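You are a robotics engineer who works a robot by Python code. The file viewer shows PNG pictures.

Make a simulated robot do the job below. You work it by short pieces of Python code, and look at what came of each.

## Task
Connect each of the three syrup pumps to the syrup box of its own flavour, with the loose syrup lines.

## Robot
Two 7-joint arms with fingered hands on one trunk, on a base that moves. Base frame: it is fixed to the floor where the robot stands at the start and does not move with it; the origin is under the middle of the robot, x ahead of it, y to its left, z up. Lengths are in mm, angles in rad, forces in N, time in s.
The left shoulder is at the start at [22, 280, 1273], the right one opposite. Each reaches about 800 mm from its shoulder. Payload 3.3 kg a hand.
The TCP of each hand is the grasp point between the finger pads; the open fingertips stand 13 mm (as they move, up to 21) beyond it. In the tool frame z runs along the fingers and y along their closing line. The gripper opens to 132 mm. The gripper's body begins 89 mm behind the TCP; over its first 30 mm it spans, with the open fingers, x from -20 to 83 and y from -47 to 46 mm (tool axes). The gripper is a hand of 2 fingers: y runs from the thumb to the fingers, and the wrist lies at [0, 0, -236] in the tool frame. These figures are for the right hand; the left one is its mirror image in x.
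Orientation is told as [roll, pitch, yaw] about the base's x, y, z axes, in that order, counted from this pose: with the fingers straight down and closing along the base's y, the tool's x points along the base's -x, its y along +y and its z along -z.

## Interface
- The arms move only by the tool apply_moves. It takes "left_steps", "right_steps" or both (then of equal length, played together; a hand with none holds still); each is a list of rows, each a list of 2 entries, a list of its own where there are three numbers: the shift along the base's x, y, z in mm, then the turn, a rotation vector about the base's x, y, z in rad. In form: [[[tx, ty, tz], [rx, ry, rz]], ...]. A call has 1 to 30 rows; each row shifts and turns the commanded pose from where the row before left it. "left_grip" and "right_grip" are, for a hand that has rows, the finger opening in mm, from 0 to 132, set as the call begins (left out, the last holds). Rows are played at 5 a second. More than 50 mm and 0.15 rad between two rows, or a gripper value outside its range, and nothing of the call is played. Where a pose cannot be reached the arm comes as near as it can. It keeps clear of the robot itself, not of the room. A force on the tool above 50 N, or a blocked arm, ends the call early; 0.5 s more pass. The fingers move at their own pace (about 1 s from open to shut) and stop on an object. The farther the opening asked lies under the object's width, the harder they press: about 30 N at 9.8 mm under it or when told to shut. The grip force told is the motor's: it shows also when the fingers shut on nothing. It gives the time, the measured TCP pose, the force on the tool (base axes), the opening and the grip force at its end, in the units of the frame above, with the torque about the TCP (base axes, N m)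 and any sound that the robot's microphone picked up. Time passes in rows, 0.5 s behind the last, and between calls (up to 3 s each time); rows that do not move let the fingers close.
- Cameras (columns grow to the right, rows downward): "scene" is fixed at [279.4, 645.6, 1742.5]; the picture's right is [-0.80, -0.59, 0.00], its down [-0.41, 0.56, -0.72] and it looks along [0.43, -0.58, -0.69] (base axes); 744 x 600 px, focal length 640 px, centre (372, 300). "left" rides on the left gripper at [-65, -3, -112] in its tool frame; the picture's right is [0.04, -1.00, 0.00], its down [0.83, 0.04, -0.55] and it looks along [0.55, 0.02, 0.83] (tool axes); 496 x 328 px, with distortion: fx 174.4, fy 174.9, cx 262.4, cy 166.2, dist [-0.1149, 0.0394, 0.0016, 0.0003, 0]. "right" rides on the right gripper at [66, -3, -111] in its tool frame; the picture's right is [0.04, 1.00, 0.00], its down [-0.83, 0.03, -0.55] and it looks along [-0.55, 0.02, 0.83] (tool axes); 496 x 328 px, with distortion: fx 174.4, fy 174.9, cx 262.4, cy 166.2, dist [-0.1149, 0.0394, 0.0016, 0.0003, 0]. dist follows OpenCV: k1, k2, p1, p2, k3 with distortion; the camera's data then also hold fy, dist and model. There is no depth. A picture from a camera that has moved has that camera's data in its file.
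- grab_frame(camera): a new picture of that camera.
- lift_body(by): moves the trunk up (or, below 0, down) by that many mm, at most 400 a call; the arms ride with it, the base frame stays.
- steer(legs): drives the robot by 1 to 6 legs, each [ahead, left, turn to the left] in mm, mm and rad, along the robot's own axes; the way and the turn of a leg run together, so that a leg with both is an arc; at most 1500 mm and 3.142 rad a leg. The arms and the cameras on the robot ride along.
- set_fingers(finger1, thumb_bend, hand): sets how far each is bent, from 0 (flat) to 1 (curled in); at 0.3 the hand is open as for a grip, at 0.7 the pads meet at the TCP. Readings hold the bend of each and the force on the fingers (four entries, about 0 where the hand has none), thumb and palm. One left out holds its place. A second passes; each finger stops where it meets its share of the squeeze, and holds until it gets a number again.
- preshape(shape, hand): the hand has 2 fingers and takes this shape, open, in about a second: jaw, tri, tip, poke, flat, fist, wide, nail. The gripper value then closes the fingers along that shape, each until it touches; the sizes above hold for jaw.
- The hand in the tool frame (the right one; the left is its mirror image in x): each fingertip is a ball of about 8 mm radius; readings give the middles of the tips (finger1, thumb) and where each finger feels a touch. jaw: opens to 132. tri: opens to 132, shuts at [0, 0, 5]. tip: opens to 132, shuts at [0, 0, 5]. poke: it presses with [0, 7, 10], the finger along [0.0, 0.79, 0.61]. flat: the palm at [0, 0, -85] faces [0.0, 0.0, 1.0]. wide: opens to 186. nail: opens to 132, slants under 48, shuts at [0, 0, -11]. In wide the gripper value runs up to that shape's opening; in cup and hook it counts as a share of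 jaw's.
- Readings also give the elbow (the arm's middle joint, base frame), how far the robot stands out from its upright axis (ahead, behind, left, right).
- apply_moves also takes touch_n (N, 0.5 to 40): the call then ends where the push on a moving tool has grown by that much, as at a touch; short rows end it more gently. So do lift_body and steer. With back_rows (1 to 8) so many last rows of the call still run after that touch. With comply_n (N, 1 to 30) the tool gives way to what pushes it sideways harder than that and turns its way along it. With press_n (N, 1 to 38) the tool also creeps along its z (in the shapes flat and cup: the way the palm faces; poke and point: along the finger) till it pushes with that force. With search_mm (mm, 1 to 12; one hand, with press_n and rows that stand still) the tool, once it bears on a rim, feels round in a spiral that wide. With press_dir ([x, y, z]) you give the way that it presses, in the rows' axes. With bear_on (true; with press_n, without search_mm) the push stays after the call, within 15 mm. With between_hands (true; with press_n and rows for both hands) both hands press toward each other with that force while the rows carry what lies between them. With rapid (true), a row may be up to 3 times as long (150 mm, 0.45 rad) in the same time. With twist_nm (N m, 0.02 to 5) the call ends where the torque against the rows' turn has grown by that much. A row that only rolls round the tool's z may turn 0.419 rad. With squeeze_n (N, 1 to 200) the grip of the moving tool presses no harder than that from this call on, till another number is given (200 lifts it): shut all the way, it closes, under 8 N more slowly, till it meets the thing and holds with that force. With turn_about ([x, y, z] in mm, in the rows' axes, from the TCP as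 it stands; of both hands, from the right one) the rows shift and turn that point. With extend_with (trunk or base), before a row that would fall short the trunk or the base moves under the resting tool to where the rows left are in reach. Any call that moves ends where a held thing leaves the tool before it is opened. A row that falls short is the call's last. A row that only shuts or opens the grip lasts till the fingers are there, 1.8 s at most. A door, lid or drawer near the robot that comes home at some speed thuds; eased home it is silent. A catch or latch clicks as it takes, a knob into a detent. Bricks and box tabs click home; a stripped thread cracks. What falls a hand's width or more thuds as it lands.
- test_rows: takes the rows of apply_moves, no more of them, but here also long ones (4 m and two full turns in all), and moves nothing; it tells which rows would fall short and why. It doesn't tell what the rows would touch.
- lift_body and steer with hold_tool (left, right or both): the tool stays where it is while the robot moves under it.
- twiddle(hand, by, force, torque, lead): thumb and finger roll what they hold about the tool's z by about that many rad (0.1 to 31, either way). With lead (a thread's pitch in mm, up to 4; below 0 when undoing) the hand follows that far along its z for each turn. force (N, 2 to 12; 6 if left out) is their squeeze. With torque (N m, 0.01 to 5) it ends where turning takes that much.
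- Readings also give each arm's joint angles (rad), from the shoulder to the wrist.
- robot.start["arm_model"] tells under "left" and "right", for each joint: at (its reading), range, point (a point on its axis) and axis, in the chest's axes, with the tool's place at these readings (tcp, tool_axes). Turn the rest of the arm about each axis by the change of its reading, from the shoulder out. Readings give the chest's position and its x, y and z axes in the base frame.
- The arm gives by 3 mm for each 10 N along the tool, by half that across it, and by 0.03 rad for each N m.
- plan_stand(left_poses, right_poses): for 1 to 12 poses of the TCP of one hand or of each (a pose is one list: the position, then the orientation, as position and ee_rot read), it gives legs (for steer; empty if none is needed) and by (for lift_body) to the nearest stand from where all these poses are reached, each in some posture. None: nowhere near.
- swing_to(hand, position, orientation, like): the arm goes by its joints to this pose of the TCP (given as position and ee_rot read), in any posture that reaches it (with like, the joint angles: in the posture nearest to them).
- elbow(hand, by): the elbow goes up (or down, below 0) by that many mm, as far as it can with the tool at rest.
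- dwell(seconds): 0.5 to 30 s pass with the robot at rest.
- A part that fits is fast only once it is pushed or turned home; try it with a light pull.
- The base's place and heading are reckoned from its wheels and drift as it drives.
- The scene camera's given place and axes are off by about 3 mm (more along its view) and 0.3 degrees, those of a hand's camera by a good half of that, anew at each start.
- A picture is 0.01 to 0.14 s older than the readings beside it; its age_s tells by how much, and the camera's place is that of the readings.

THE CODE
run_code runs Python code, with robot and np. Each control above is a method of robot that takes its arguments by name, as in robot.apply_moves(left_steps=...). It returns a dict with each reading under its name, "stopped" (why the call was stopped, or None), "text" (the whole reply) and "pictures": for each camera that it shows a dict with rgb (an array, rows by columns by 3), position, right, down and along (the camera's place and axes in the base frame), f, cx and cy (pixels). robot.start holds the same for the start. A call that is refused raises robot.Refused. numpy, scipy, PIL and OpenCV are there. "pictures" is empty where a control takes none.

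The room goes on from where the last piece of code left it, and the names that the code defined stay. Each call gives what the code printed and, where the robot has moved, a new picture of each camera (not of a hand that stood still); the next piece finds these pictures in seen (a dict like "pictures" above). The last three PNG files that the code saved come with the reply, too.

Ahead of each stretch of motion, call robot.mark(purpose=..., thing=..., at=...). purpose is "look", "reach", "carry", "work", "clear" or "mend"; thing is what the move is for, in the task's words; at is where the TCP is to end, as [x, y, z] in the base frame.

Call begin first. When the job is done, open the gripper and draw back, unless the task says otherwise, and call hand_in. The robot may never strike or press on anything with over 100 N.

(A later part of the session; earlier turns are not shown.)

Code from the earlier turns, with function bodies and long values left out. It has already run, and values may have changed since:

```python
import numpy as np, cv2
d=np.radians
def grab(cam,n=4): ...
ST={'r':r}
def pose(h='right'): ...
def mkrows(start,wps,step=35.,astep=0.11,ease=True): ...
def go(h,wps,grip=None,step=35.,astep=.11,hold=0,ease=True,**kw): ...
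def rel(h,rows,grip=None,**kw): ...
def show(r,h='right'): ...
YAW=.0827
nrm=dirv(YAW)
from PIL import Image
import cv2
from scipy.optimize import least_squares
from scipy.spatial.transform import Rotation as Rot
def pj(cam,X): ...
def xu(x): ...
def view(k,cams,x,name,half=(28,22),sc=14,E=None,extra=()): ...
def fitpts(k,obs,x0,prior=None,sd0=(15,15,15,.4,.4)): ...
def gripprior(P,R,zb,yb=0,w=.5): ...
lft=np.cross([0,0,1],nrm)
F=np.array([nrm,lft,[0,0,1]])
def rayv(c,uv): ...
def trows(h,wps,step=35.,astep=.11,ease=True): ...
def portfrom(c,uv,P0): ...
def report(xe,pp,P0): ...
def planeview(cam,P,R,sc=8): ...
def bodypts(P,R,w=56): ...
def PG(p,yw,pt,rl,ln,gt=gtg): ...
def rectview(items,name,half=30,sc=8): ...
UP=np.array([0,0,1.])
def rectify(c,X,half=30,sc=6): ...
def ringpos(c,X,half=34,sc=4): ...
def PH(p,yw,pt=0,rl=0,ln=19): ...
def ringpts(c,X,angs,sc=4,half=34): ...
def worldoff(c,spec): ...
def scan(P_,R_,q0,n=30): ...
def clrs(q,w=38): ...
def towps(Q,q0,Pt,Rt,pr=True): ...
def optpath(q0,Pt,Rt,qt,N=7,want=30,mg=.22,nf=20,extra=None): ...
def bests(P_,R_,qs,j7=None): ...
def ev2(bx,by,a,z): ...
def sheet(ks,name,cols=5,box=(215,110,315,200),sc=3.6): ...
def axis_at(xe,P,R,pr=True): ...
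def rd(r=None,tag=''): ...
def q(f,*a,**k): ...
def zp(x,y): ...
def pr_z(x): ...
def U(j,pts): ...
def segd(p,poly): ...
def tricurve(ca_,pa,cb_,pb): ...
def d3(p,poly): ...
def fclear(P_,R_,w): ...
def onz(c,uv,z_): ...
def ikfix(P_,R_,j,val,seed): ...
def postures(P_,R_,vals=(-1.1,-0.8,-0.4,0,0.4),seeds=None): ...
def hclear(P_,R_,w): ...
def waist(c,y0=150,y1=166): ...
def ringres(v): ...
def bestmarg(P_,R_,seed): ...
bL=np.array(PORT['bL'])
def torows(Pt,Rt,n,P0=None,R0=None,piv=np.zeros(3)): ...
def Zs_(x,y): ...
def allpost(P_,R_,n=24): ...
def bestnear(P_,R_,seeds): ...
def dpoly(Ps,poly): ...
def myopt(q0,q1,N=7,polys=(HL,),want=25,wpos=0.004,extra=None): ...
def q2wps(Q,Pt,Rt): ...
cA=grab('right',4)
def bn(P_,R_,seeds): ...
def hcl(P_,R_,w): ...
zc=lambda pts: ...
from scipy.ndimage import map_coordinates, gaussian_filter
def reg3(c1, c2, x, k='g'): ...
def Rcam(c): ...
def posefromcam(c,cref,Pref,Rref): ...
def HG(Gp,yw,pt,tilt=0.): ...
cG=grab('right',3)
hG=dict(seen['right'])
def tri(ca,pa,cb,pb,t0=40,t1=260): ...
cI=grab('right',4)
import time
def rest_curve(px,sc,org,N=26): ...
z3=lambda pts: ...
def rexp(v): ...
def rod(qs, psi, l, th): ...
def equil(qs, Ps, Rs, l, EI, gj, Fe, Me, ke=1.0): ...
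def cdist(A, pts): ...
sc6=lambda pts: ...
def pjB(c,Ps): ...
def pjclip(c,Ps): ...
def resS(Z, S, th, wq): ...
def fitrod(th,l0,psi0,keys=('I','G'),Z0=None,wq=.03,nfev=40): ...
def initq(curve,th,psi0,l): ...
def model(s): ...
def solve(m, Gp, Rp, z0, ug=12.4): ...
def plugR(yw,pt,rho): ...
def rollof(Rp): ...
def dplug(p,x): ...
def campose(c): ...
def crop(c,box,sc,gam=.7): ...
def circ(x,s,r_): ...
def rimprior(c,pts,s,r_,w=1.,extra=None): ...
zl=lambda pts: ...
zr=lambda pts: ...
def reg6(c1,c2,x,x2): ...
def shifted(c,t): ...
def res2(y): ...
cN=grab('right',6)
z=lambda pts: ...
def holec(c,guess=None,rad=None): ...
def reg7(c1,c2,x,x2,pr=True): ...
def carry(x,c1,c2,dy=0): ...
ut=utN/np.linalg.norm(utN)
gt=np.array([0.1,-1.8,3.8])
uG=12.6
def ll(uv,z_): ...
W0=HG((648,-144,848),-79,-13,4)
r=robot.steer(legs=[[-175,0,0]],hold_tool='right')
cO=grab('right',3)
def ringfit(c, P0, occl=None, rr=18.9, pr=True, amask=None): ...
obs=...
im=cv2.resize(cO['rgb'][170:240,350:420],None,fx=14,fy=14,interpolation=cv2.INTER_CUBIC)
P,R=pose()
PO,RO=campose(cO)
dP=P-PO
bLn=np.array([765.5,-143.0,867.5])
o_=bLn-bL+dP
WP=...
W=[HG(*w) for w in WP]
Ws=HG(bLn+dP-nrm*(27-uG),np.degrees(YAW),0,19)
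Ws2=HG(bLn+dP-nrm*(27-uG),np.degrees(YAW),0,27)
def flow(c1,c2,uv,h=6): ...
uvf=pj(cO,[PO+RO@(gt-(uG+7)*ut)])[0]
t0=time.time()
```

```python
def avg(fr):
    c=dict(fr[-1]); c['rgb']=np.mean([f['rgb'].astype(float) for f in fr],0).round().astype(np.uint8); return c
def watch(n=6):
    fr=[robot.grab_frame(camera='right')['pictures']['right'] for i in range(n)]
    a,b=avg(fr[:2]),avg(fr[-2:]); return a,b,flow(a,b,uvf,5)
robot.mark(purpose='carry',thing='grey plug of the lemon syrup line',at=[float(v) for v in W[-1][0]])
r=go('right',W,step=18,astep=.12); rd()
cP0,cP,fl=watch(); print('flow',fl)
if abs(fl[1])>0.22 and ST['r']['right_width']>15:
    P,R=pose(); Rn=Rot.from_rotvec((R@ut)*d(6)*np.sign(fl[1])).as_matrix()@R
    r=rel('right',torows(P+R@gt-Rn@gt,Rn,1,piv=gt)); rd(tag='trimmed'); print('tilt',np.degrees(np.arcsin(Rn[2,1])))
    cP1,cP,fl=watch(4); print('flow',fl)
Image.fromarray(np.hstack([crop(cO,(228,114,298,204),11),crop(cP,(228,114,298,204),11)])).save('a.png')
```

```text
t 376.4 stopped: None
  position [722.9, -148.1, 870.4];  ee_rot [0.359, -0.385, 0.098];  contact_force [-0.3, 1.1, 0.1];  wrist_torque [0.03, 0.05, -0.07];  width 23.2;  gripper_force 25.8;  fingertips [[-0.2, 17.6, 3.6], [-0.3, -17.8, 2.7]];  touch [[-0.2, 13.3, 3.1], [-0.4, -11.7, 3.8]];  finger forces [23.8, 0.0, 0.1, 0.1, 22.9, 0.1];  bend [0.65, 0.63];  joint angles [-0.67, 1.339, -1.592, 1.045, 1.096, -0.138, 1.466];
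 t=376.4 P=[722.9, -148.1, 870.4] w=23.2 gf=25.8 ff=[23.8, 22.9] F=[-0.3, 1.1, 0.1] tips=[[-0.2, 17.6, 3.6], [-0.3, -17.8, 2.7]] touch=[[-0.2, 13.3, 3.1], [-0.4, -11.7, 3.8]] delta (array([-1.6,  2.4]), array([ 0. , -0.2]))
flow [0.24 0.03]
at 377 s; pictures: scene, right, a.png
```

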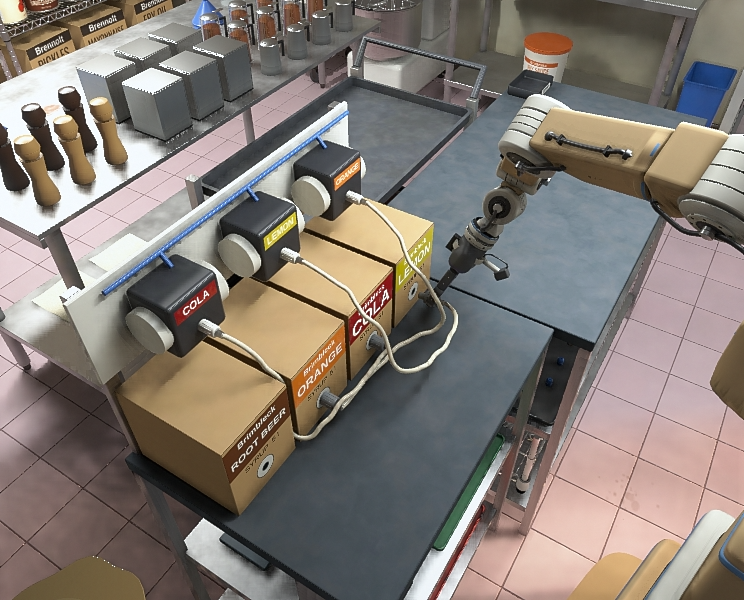

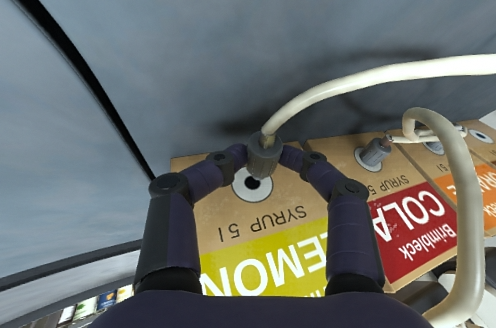

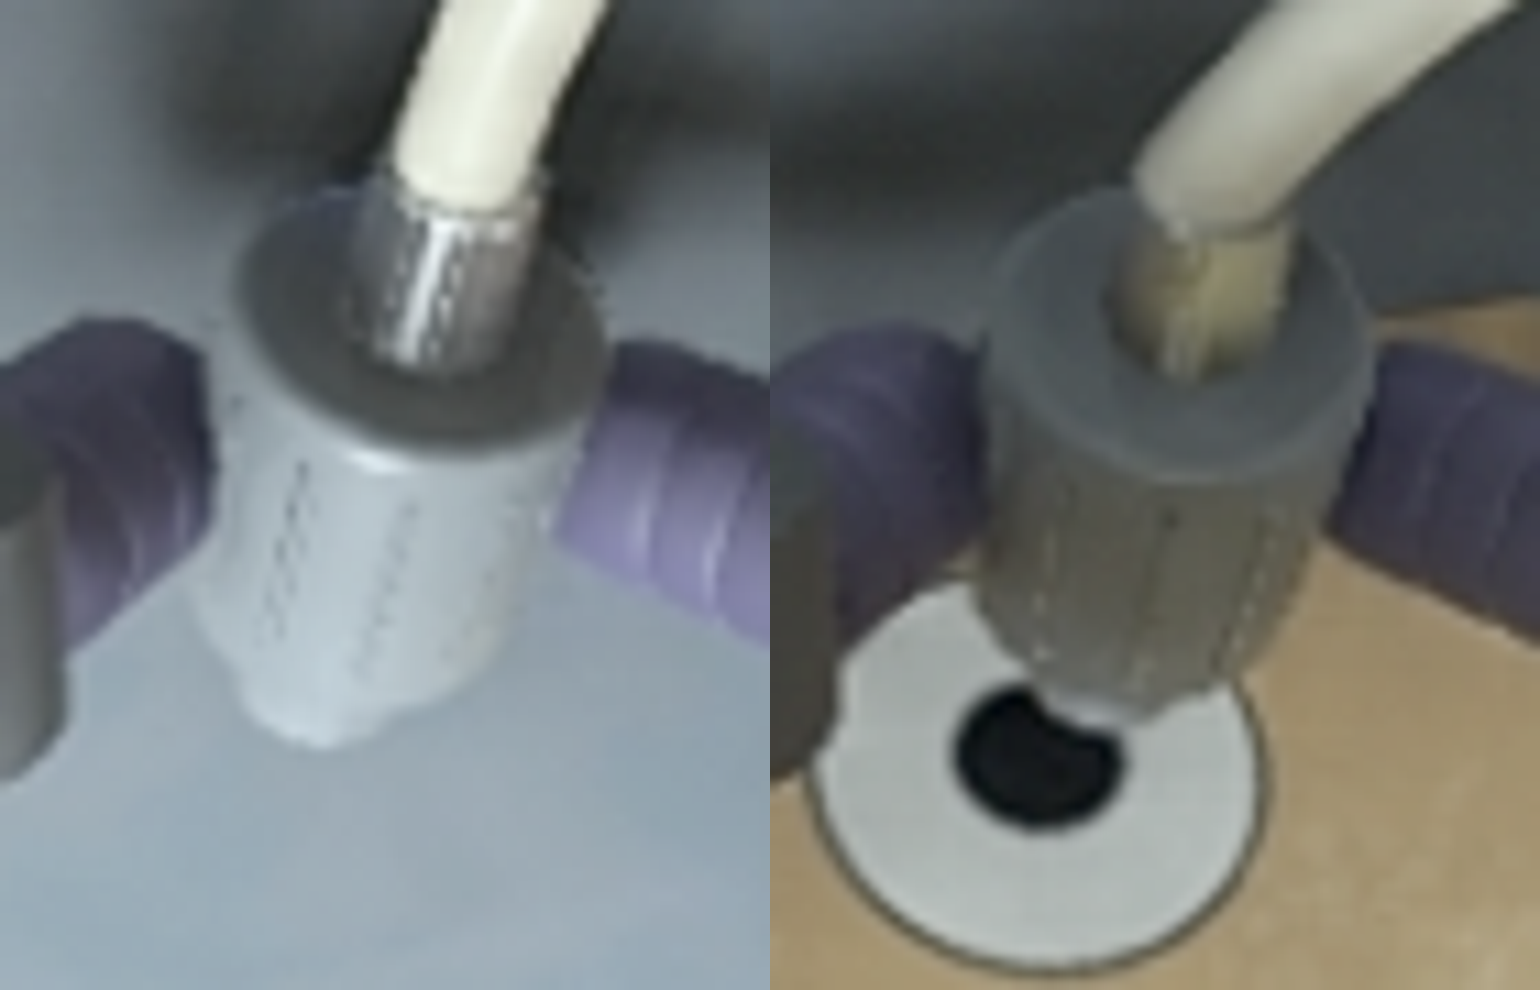

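```python
cQ=grab('right',1); flq=flow(cP,cQ,uvf,5); fln=flow(cP,cQ,np.array([260.,176.]),5); print('flow since',flq,fln)
z=lambda pts:(np.array(pts,float)-[770,0])/11-.5+[228,114]
oP=[(cP,0,z([(985,310),(1010,250),(1060,205),(1110,187),(1335,260),(1365,320),(1372,370),(1360,430),(1310,560),(1285,630),(1250,675),(1225,688),(1180,710),(972,585),(985,635),(1020,672)]),1),(cP,1,z([(1040,700),(1065,722),(1100,731),(1140,727),(1160,715)]),1),(cP,2,z([(1130,230),(1108,290),(1297,245),(1285,310)]),.3)]
PP,RP=campose(cP); u_=RP@ut
x0=np.r_[PP+RP@(gt-uG*ut),np.arctan2(u_[1],u_[0])+d(2),np.arcsin(u_[2])-d(3)]
xP=fitpts('g',oP,x0,prior=gripprior(PP,RP,3.5,-2,.6)); sP,gP,utP=axis_at(xP,PP,RP)
p0_=portfrom(cP,z([(1040,757)])[0],bLn)
ppP,obs=ringfit(cP,p0_,amask=lambda r_,a:(10<a<200) if r_>10 else (20<a<215))
report(xP,ppP,bLn)
view('g',[cP],xP,'a.png',half=(45,45),sc=11,extra=[ppP+r_*(np.cos(np.linspace(0,6.283,60))[:,None]*lft+np.sin(np.linspace(0,6.283,60))[:,None]*UP) for r_ in (7.3,18.9)])
rear,u=xu(xP); off=F@(rear+42*u-ppP); ang=np.degrees(np.arccos(u@nrm))
if np.abs(flq).max()<0.7 and -16<off[0]<-5 and np.abs(off[1:]).max()<7 and ang<9:
    ut=utP.copy(); gt=gP.copy(); uG=sP
    Pt,Rt=HG(ppP-nrm*(4+42-uG),np.degrees(YAW),0,np.degrees(np.arcsin(RP[2,1])))
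    robot.mark(purpose='carry',thing='grey plug of the lemon syrup line',at=[float(v) for v in Pt])
    r=rel('right',torows(Pt,Rt,2,P0=PP,R0=RP,piv=gt)); rd()
    cR=grab('right',3); print('flow',flow(cP,cR,uvf,5))
    Image.fromarray(np.hstack([crop(cP,(228,114,298,204),11),crop(cR,(228,114,298,204),11)])).save('b.png')
else:
    Image.fromarray(np.hstack([crop(cP,(228,114,298,204),11),crop(cQ,(228,114,298,204),11)])).save('b.png')
```

```text
flow since [-0.26  0.17] [-0.04 -0.08]
rear [ 711.7 -149.2  867.3] yaw,pitch [ 8.6 -3. ] sd [0.4 0.3 0.4 0.4 0.5] res px [ 0.2  0.2 -0.2 -0.3 -0.   0.5  0.5  0.   0.  -0.2 -0.2  0.2 -0.2  0.8 -0.1 -0.1 -0.  -0.1  0.1  0.   0.1  0.3 -0.  -0.1 -0.3  0.  -0. ]
u=12.5 axis in tool [-0.1  -1.79  3.76] ut [-0.9  -0.1   0.42]
port [ 766.3 -146.   866. ] off [-1.1  2.6  0.1] n 43 res ring/hole [-0.03, -0.0]
port off [ 0.57 -3.09 -1.46] nose rel [-12.83   4.16  -1.01] dir [ 3.85 -3.04] u_tool [-0.16  0.98  0.14] rear tool [-30.8   56.7   -8.26]
t 377.9 stopped: None
  position [731.1, -149.0, 870.3];  ee_rot [0.371, -0.437, 0.024];  contact_force [0.0, -0.2, -1.4];  wrist_torque [0.01, 0.01, -0.04];  width 23.2;  gripper_force 26.1;  fingertips [[-0.2, 17.6, 3.6], [-0.3, -17.8, 2.7]];  touch [[0.1, 13.2, 3.8], [0.1, -12.7, 3.9]];  finger forces [23.1, 0.1, 0.0, 0.0, 23.1, 0.1];  bend [0.65, 0.63];  joint angles [-0.668, 1.333, -1.573, 1.084, 1.075, -0.223, 1.468];
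 t=377.9 P=[731.1, -149.0, 870.3] w=23.2 gf=26.1 ff=[23.1, 23.1] F=[0.0, -0.2, -1.4] tips=[[-0.2, 17.6, 3.6], [-0.3, -17.8, 2.7]] touch=[[0.1, 13.2, 3.8], [0.1, -12.7, 3.9]] delta (array([0.6, 3.2]), array([0.9, 1.1]))
flow [-0.49  0.27]
at 378 s; pictures: scene, right, a.png, b.png
```

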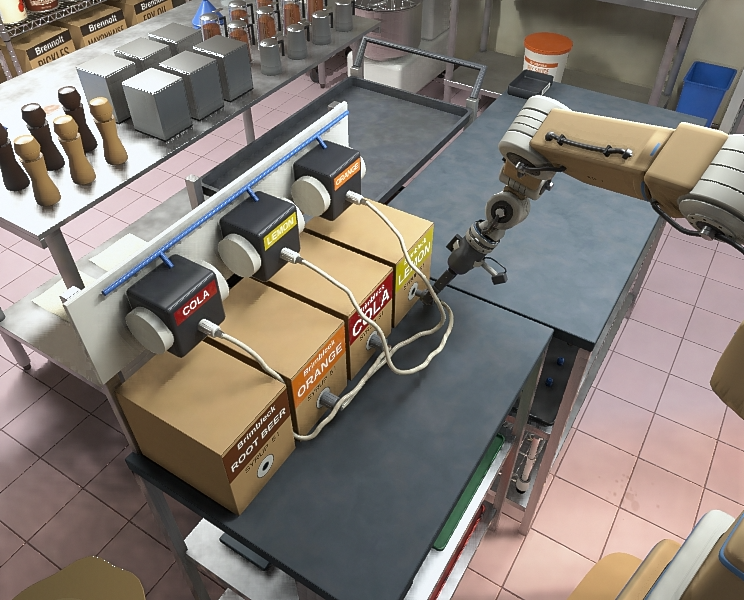

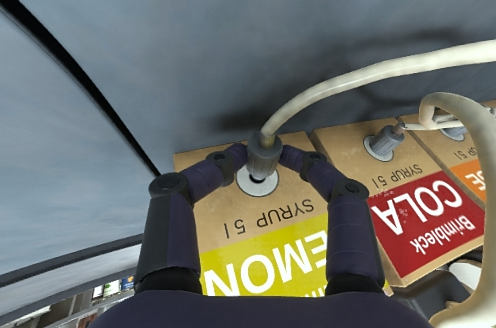

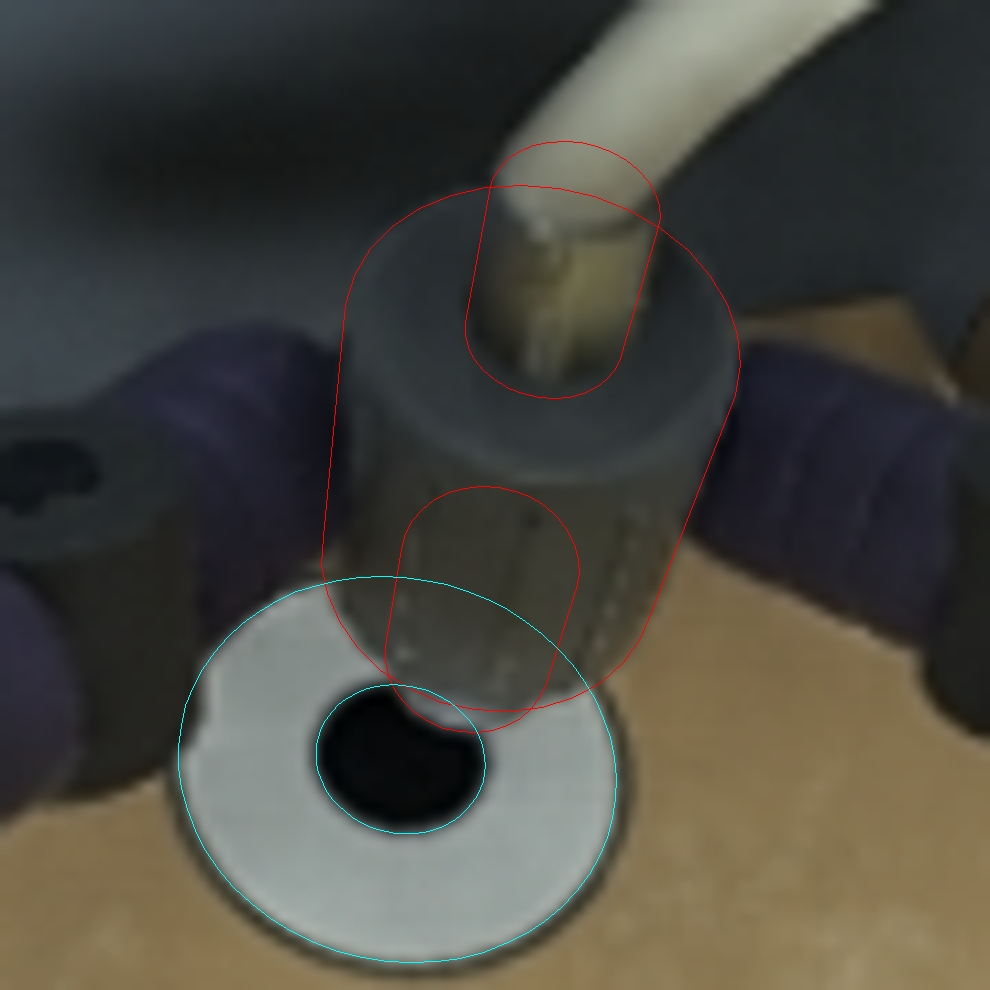

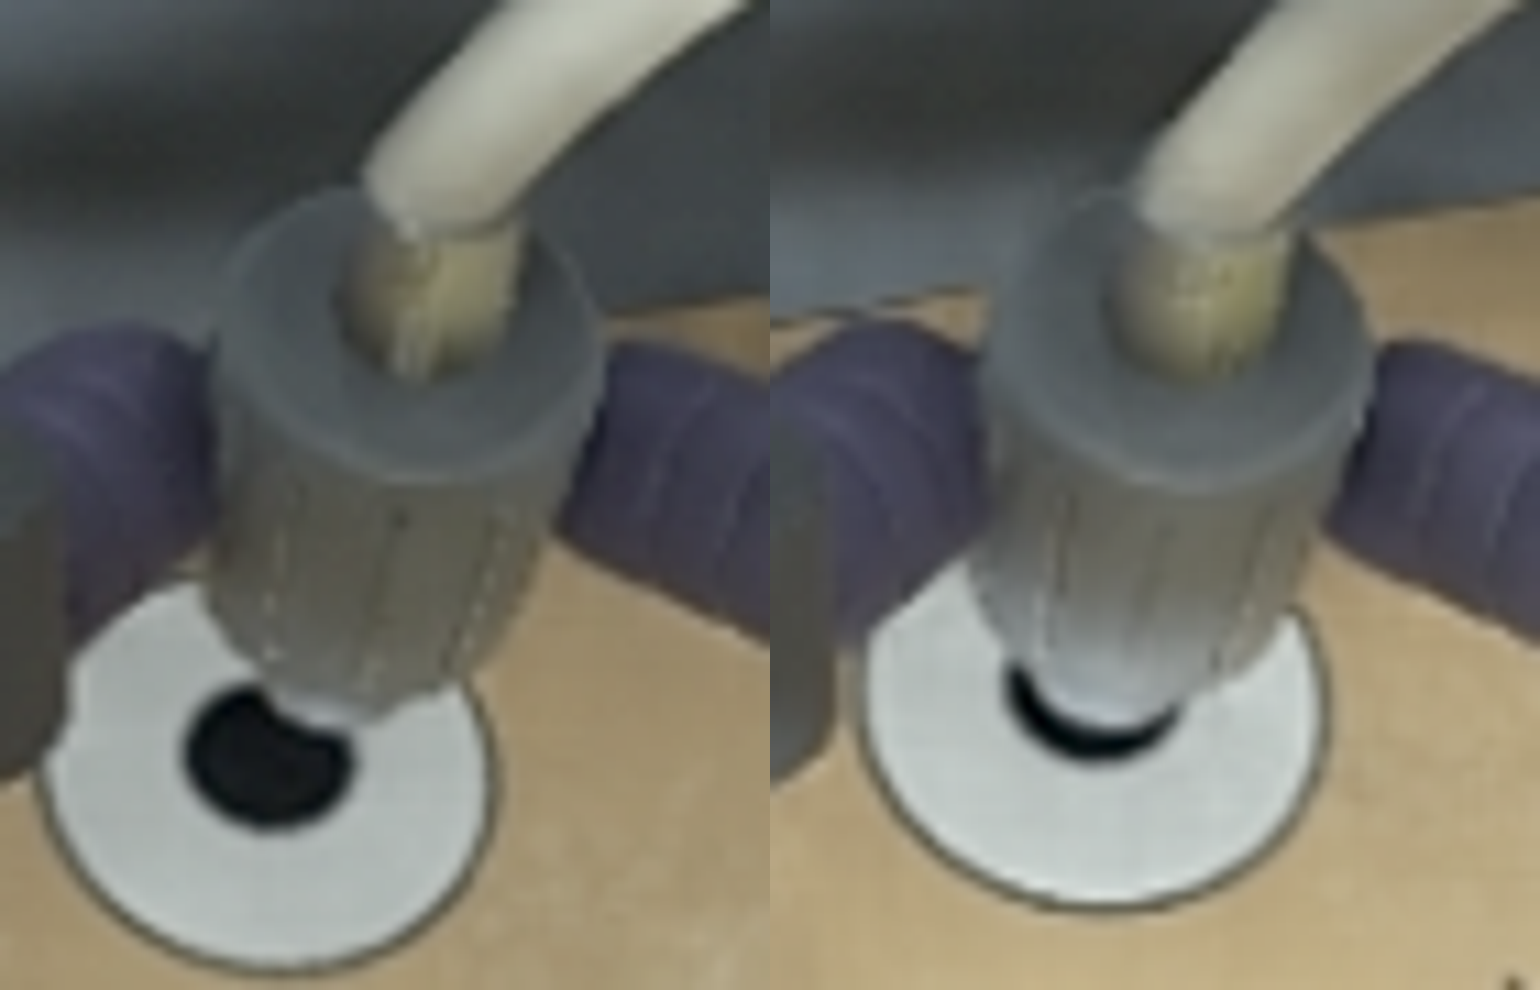

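```python
cQ=grab('right',1); flq=flow(cR,cQ,uvf,5); print('flow since',flq)
oR=[(cR,0,z([(983,315),(1008,255),(1058,208),(1108,190),(1335,262),(1363,320),(1372,372),(1360,432),(1310,555),(1283,628),(1248,675),(1222,688),(968,560),(978,615),(1002,655)]),1),(cR,1,z([(1028,685),(1060,718),(1100,729),(1140,724),(1170,703)]),1),(cR,2,z([(1130,232),(1107,292),(1295,247),(1284,312)]),.3)]
PR,RR=campose(cR)
xR=fitpts('g',oR,carry(xP,cP,cR),prior=gripprior(PR,RR,3.6,-2,.6)); sR,gR,utR=axis_at(xR,PR,RR)
ppR,obs=ringfit(cR,portfrom(cR,z([(1098,688)])[0],ppP),amask=lambda r_,a:(5<a<195) if r_>10 else (50<a<175))
report(xR,ppR,ppP)
rear,u=xu(xR); off=F@(rear+42*u-ppR); ang=np.degrees(np.arccos(u@nrm))
view('g',[cR],xR,'a.png',half=(45,45),sc=11,extra=[ppR+r_*(np.cos(np.linspace(0,6.283,60))[:,None]*lft+np.sin(np.linspace(0,6.283,60))[:,None]*UP) for r_ in (7.3,18.9)])
if np.abs(flq).max()<0.6 and -7<off[0]<-1.5 and np.abs(off[1:]).max()<2.2 and ang<3:
    n_=int(np.ceil((-off[0]+6)/2))
    robot.mark(purpose='work',thing='grey plug of the lemon syrup line into the lemon box',at=[float(v) for v in PR+nrm*(15-off[0])])
    r=rel('right',[(-lft*off[1]-UP*off[2]+nrm*0.5,[0,0,0])]+[(nrm*2,[0,0,0])]*n_,touch_n=2.2); rd(); print('moved',F@(pose()[0]-PR))
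    cT=grab('right',3); print('flow',flow(cR,cT,uvf,5))
    Image.fromarray(np.hstack([crop(cR,(228,114,298,204),11),crop(cT,(228,114,298,204),11)])).save('b.png')
```

```text
flow since [-0.61 -0.31]
rear [ 719.  -149.7  866.1] yaw,pitch [ 4.7 -0.4] sd [0.5 0.3 0.5 0.4 0.6] res px [-0.   0.2 -0.1 -0.2 -0.1  0.5  0.4 -0.1  0.  -0.1 -0.2  0.1  0.8  0.3 -0.1 -0.2 -0.1  0.1  0.1  0.1  0.2 -0.1 -0.1 -0.3  0.   0. ]
u=12.1 axis in tool [ 0.01 -1.78  4.  ] ut [-0.9  -0.1   0.42]
port [ 764.7 -146.6  866.4] off [-2.8  2.2  0.4] n 43 res ring/hole [0.0, -0.1]
port off [-1.69 -0.38  0.33] nose rel [-3.76  0.61 -0.54] dir [-0.04 -0.37] u_tool [-0.23  0.97  0.1 ] rear tool [-33.33  63.36  -6.29]
at 378 s; pictures: a.png
```

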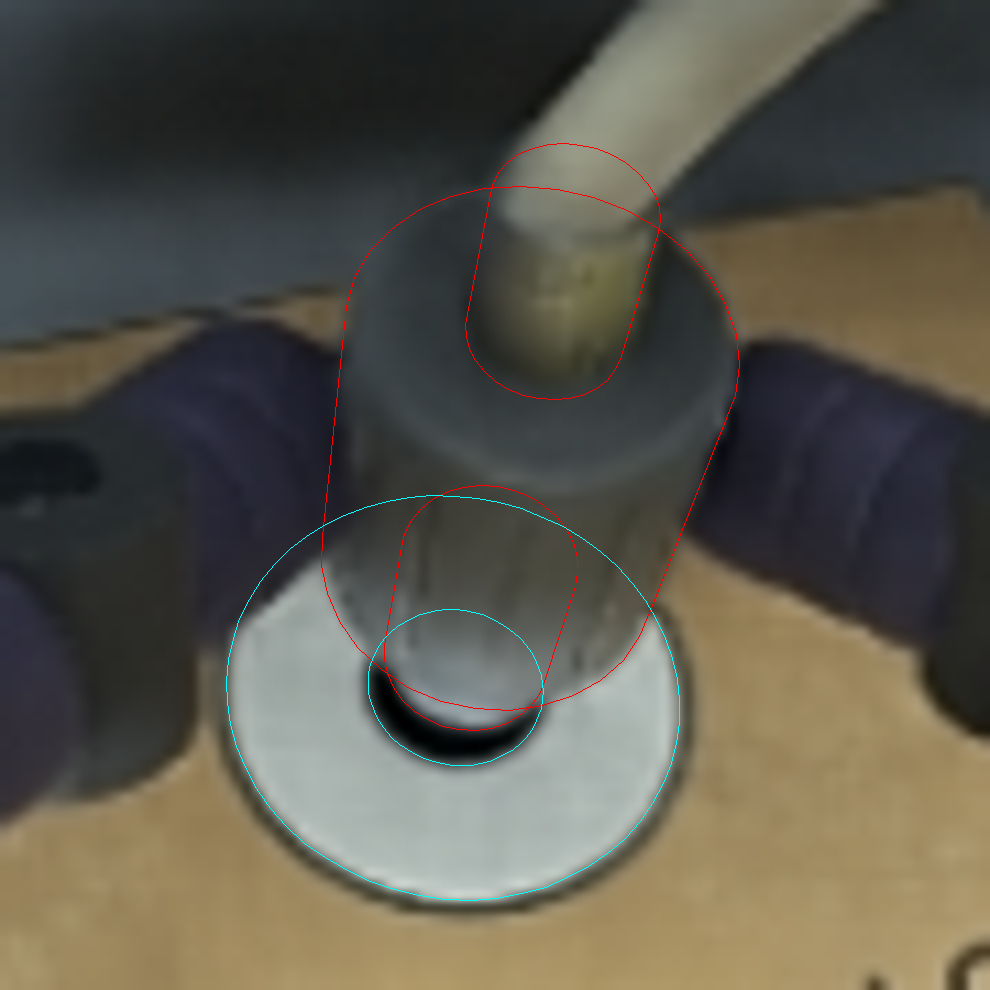

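```python
cQ=grab('right',4); flq=flow(cR,cQ,uvf,7); fln=flow(cR,cQ,np.array([258.,178.]),6); print('flow since',flq,fln)
if np.abs(flq).max()<0.7 and np.abs(fln).max()<0.4:
    n_=int(np.ceil((-off[0]+6)/2))
    robot.mark(purpose='work',thing='grey plug of the lemon syrup line into the lemon box',at=[float(v) for v in PR+nrm*(15-off[0])])
    r=rel('right',[(-lft*off[1]-UP*off[2]+nrm*0.5,[0,0,0])]+[(nrm*2,[0,0,0])]*n_,touch_n=2.2); rd(); print('moved',F@(pose()[0]-PR))
    cT=grab('right',3); print('flow',flow(cR,cT,uvf,7))
else: cT=cQ
Image.fromarray(np.hstack([crop(cR,(228,114,298,204),11),crop(cT,(228,114,298,204),11)])).save('b.png')
```

```text
flow since [-0.52 -0.31] [ 0.09 -0.15]
t 380.0 stopped: None
  position [741.8, -149.6, 871.0];  ee_rot [0.371, -0.437, 0.024];  contact_force [-0.3, 0.2, -0.3];  wrist_torque [0.0, 0.06, -0.05];  width 23.2;  gripper_force 26.5;  fingertips [[-0.2, 17.6, 3.6], [-0.3, -17.8, 2.7]];  touch [[0.1, 13.2, 3.1], [0.1, -12.7, 4.3]];  finger forces [23.1, 0.0, 0.0, 0.1, 23.4, 0.0];  bend [0.65, 0.63];  joint angles [-0.668, 1.326, -1.564, 1.025, 1.059, -0.195, 1.511];
 t=380.0 P=[741.8, -149.6, 871.0] w=23.2 gf=26.5 ff=[23.1, 23.4] F=[-0.3, 0.2, -0.3] tips=[[-0.2, 17.6, 3.6], [-0.3, -17.8, 2.7]] touch=[[0.1, 13.2, 3.1], [0.1, -12.7, 4.3]] delta (array([-1.6,  4.1]), array([0.9, 1. ]))
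moved [12.44 -2.1   1.01]
flow [-0.01  1.1 ]
at 380 s; pictures: scene, right, b.png
```

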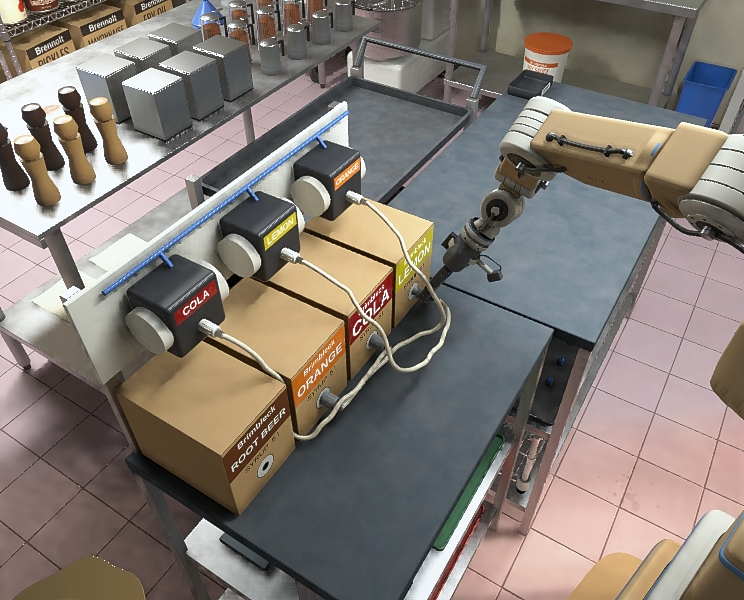

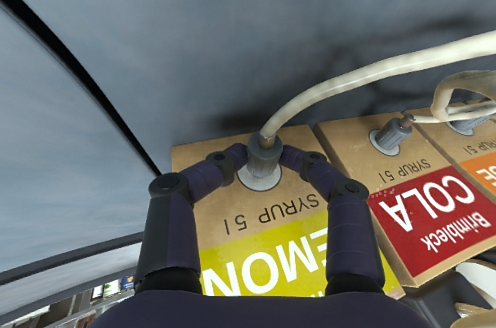

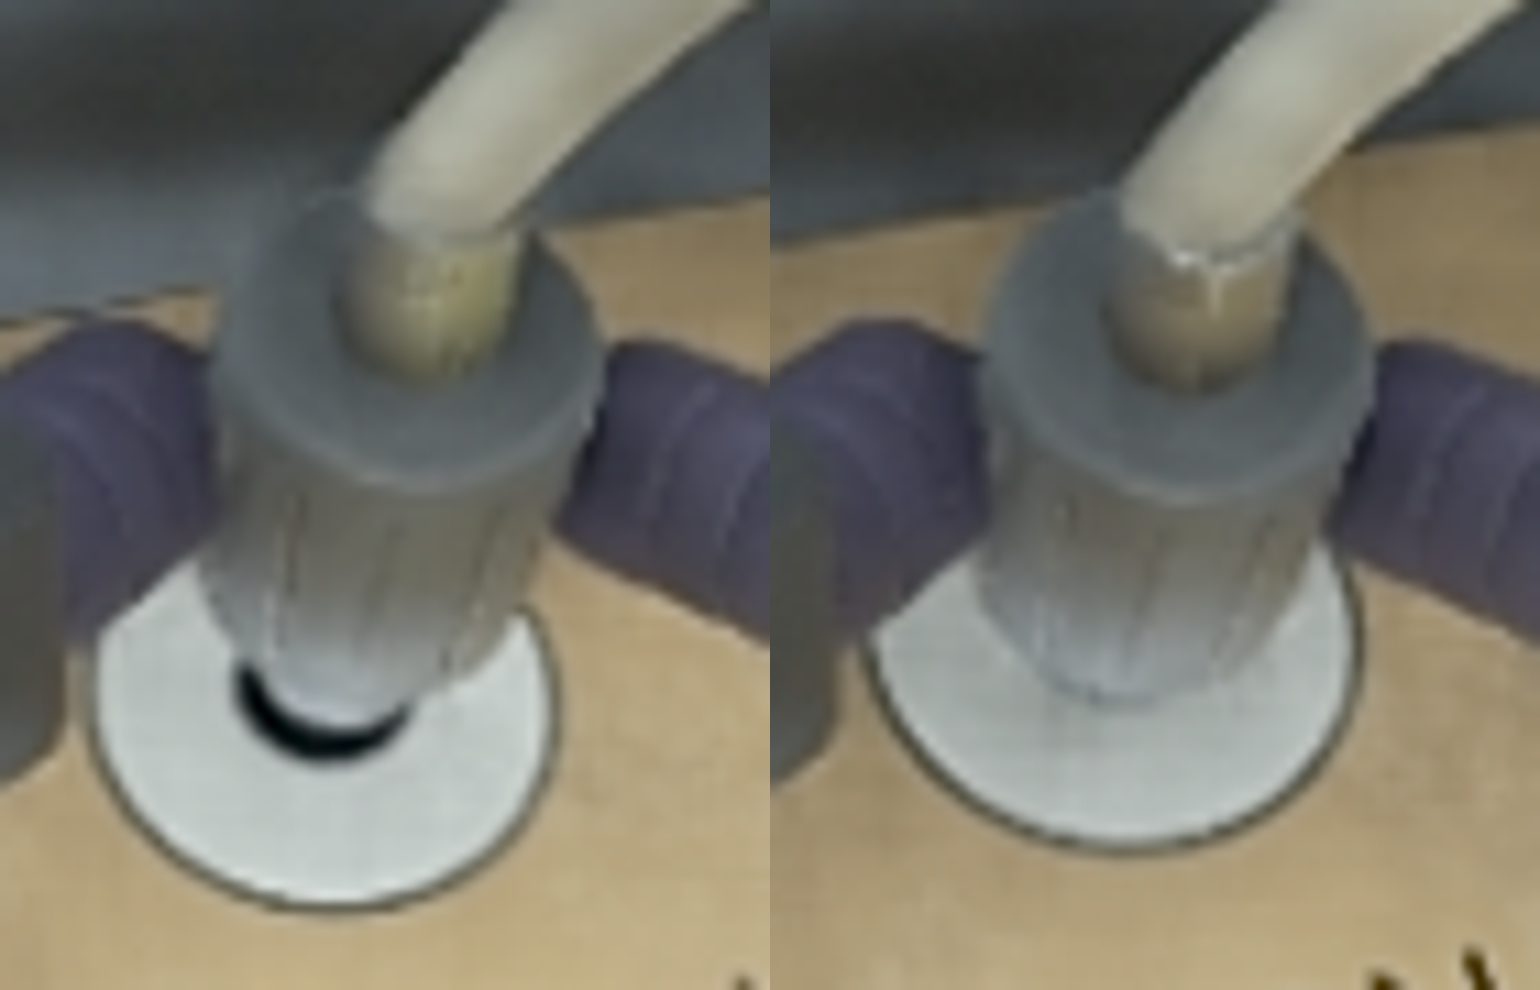

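```python
oT=[(cT,0,z([(983,325),(1008,258),(1058,208),(1108,188),(1335,265),(1363,320),(1373,375),(1360,435),(1310,555),(1283,622),(1248,668),(1210,690),(968,560),(980,612),(1005,652),(1045,682)]),1),(cT,2,z([(1122,250),(1105,300),(1296,255),(1283,322)]),.3)]
PT,RT=campose(cT)
ppT,obs=ringfit(cT,ppR+(PT-PR)-nrm*10.5+lft*off[1]+UP*off[2],amask=lambda r_,a:(10<a<200) if r_>10 else False)
def inhole(pp,w=.5):
    def f(x):
        rear,u=xu(x); q_=rear+u*((pp-rear)@nrm)/(u@nrm)-pp; return [q_@lft/w,q_@UP/w]
    return f
gp=gripprior(PT,RT,3.8,-1.8,.5)
xT=fitpts('g',oT,carry(xR,cR,cT),prior=lambda x:gp(x)+inhole(ppT)(x)); sT,gT,utT=axis_at(xT,PT,RT)
rear,u=xu(xT); offN=F@(rear+42*u-ppT); offG=F@(rear+sT*u-ppT); print('nose',offN,'grip',offG,'dir',np.degrees(F@u)[1:])
view('g',[cT],xT,'a.png',half=(45,45),sc=11,extra=[ppT+r_*(np.cos(np.linspace(0,6.283,60))[:,None]*lft+np.sin(np.linspace(0,6.283,60))[:,None]*UP) for r_ in (7.3,18.9)])
if 3<offN[0]<10 and np.abs(offG[1:]).max()<2.5:
    cor=-(lft*offG[1]+UP*offG[2])*0.8
    r=rel('right',[(cor+nrm*1.0,[0,0,0])]+[(nrm*2.2,[0,0,0])]*4,touch_n=6.5); rd(); print('moved',F@(pose()[0]-PT))
    cU=grab('right',3); print('flow',flow(cT,cU,uvf,7))
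    Image.fromarray(np.hstack([crop(cT,(228,114,298,204),11),crop(cU,(228,114,298,204),11)])).save('b.png')
```

```text
port [ 765.6 -145.8  868.5] off [-1.9  2.9  2.6] n 21 res ring/hole [0.01, 0.0]
rear [ 729.7 -149.1  869.1] yaw,pitch [ 5.7 -1.9] sd [0.5 0.4 0.6 0.7 1.2] res px [ 0.1  0.3 -0.2 -0.3  0.2  0.5  0.3 -0.1  0.   0.   0.   0.2  0.6  0.2 -0.1 -0.1  0.1 -0.1 -0.2 -0.3 -0.  -0.   0.   0. ]
u=12.2 axis in tool [-0.01 -1.76  4.05] ut [-0.89 -0.1   0.45]
nose [ 5.98  0.34 -0.83] grip [-23.76  -0.15   0.16] dir [ 0.95 -1.91]
t 381.7 stopped: stopped in row 5 (right hand): the force on the tool changed by as much as was asked; the commanded pose now lies on the row's line, as far along as the tool got
  position [748.2, -149.0, 869.4];  ee_rot [0.369, -0.438, 0.026];  contact_force [-2.7, 0.0, -0.8];  wrist_torque [0.0, 0.06, -0.07];  width 23.5;  gripper_force 26.4;  fingertips [[-0.2, 17.6, 3.6], [-0.3, -17.8, 2.7]];  touch [[0.0, 13.1, 4.6], [-0.3, -11.8, 3.8]];  finger forces [23.6, 0.0, 0.0, 0.1, 23.9, 0.1];  bend [0.65, 0.63];  joint angles [-0.668, 1.316, -1.555, 0.983, 1.047, -0.175, 1.538];
 t=381.7 P=[748.2, -149.0, 869.4] w=23.5 gf=26.4 ff=[23.6, 23.9] F=[-2.7, 0.0, -0.8] tips=[[-0.2, 17.6, 3.6], [-0.3, -17.8, 2.7]] touch=[[0.0, 13.1, 4.6], [-0.3, -11.8, 3.8]] delta (array([3. , 2.5]), array([0.6, 0. ]))
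moved [ 8.06 -1.88 -3.26]
flow [-0.4  -0.36]
at 382 s; pictures: scene, right, a.png, b.png
```

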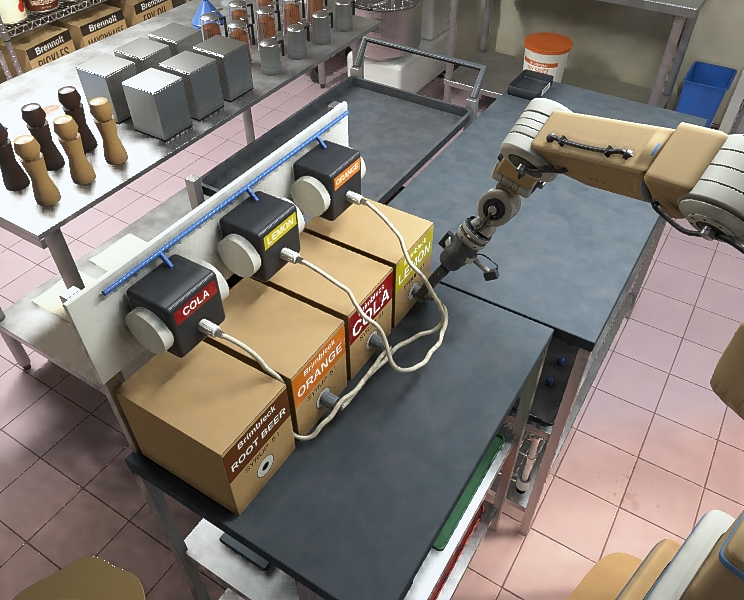

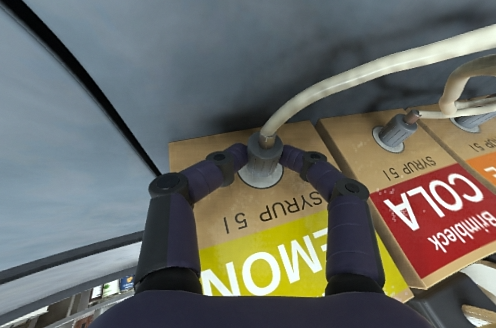

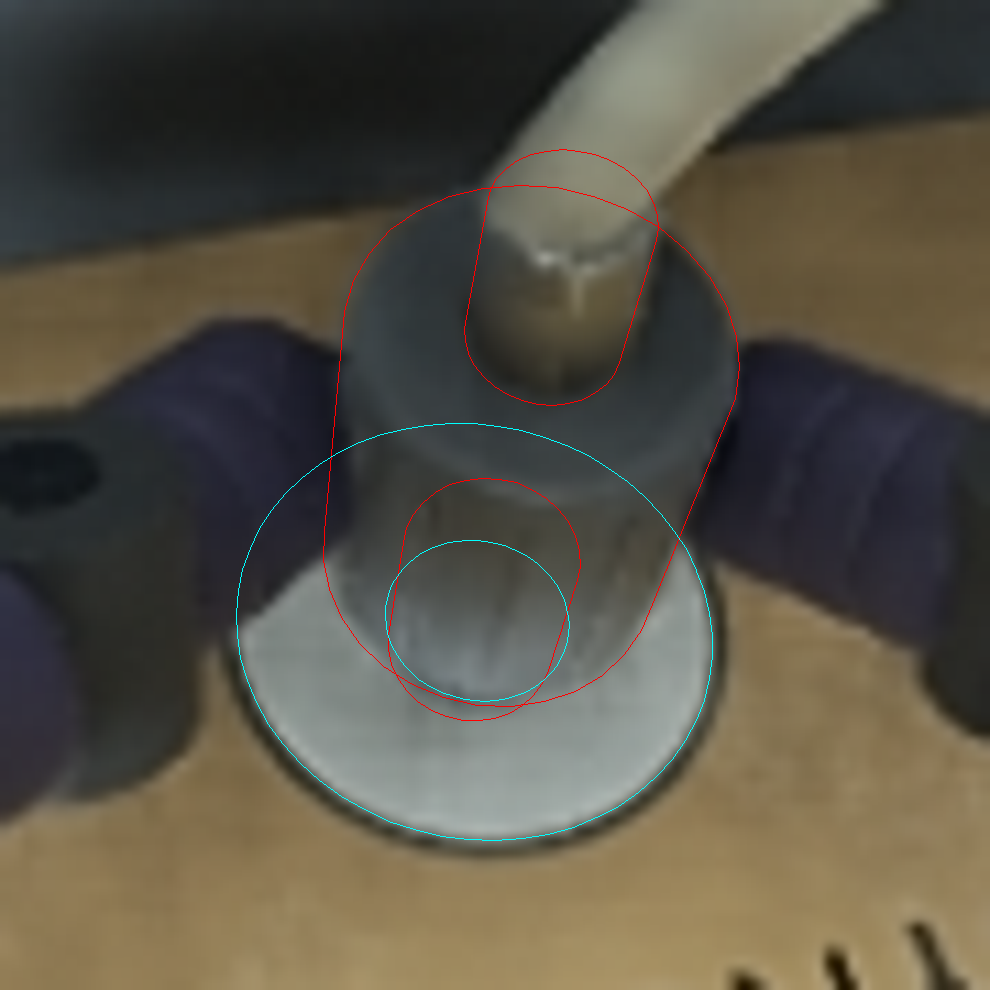

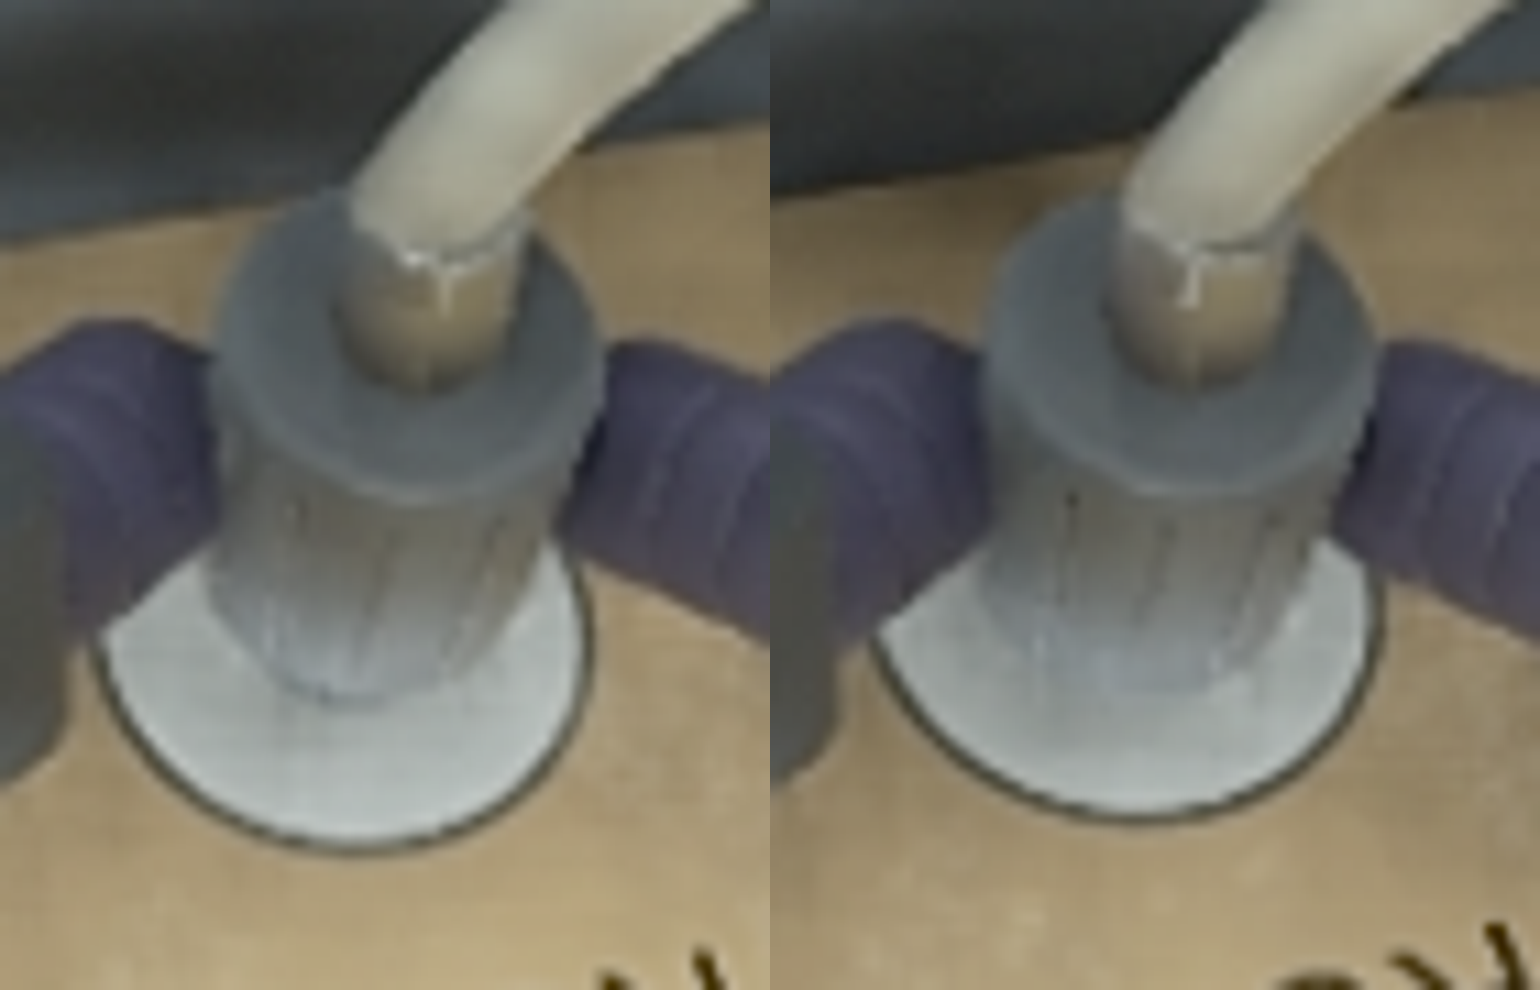

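```python
PU=pose()[0]
r=rel('right',[(nrm*2.4,[0,0,0])]*5,touch_n=20); rd(); print('moved',F@(pose()[0]-PU)); print([l for l in r['text'].split('\n') if 'heard' in l or 'sound' in l])
cV=grab('right',3)
Image.fromarray(np.hstack([crop(cU,(228,114,298,204),11),crop(cV,(228,114,298,204),11)])).save('b.png')
```

```text
t 383.4 stopped: None
  position [754.6, -147.5, 869.4];  ee_rot [0.369, -0.433, 0.027];  contact_force [-12.7, -0.9, -1.1];  wrist_torque [0.04, 0.03, -0.03];  width 23.5;  gripper_force 25.7;  fingertips [[-0.2, 17.6, 3.6], [-0.3, -17.8, 2.7]];  touch [[0.0, 12.4, 4.2], [0.4, -10.9, 2.7]];  finger forces [25.4, 0.1, 0.0, 0.0, 25.3, 0.1];  bend [0.65, 0.63];  joint angles [-0.665, 1.302, -1.545, 0.923, 1.026, -0.138, 1.576];
  > heard: snap
 t=383.4 P=[754.6, -147.5, 869.4] w=23.5 gf=25.7 ff=[25.4, 25.3] F=[-12.7, -0.9, -1.1] tips=[[-0.2, 17.6, 3.6], [-0.3, -17.8, 2.7]] touch=[[0.0, 12.4, 4.2], [0.4, -10.9, 2.7]] delta (array([1.6, 0. ]), array([0.5, 1.4]))
moved [6.5  0.97 0.  ]
['heard: snap']
at 383 s; pictures: scene, right, b.png
```

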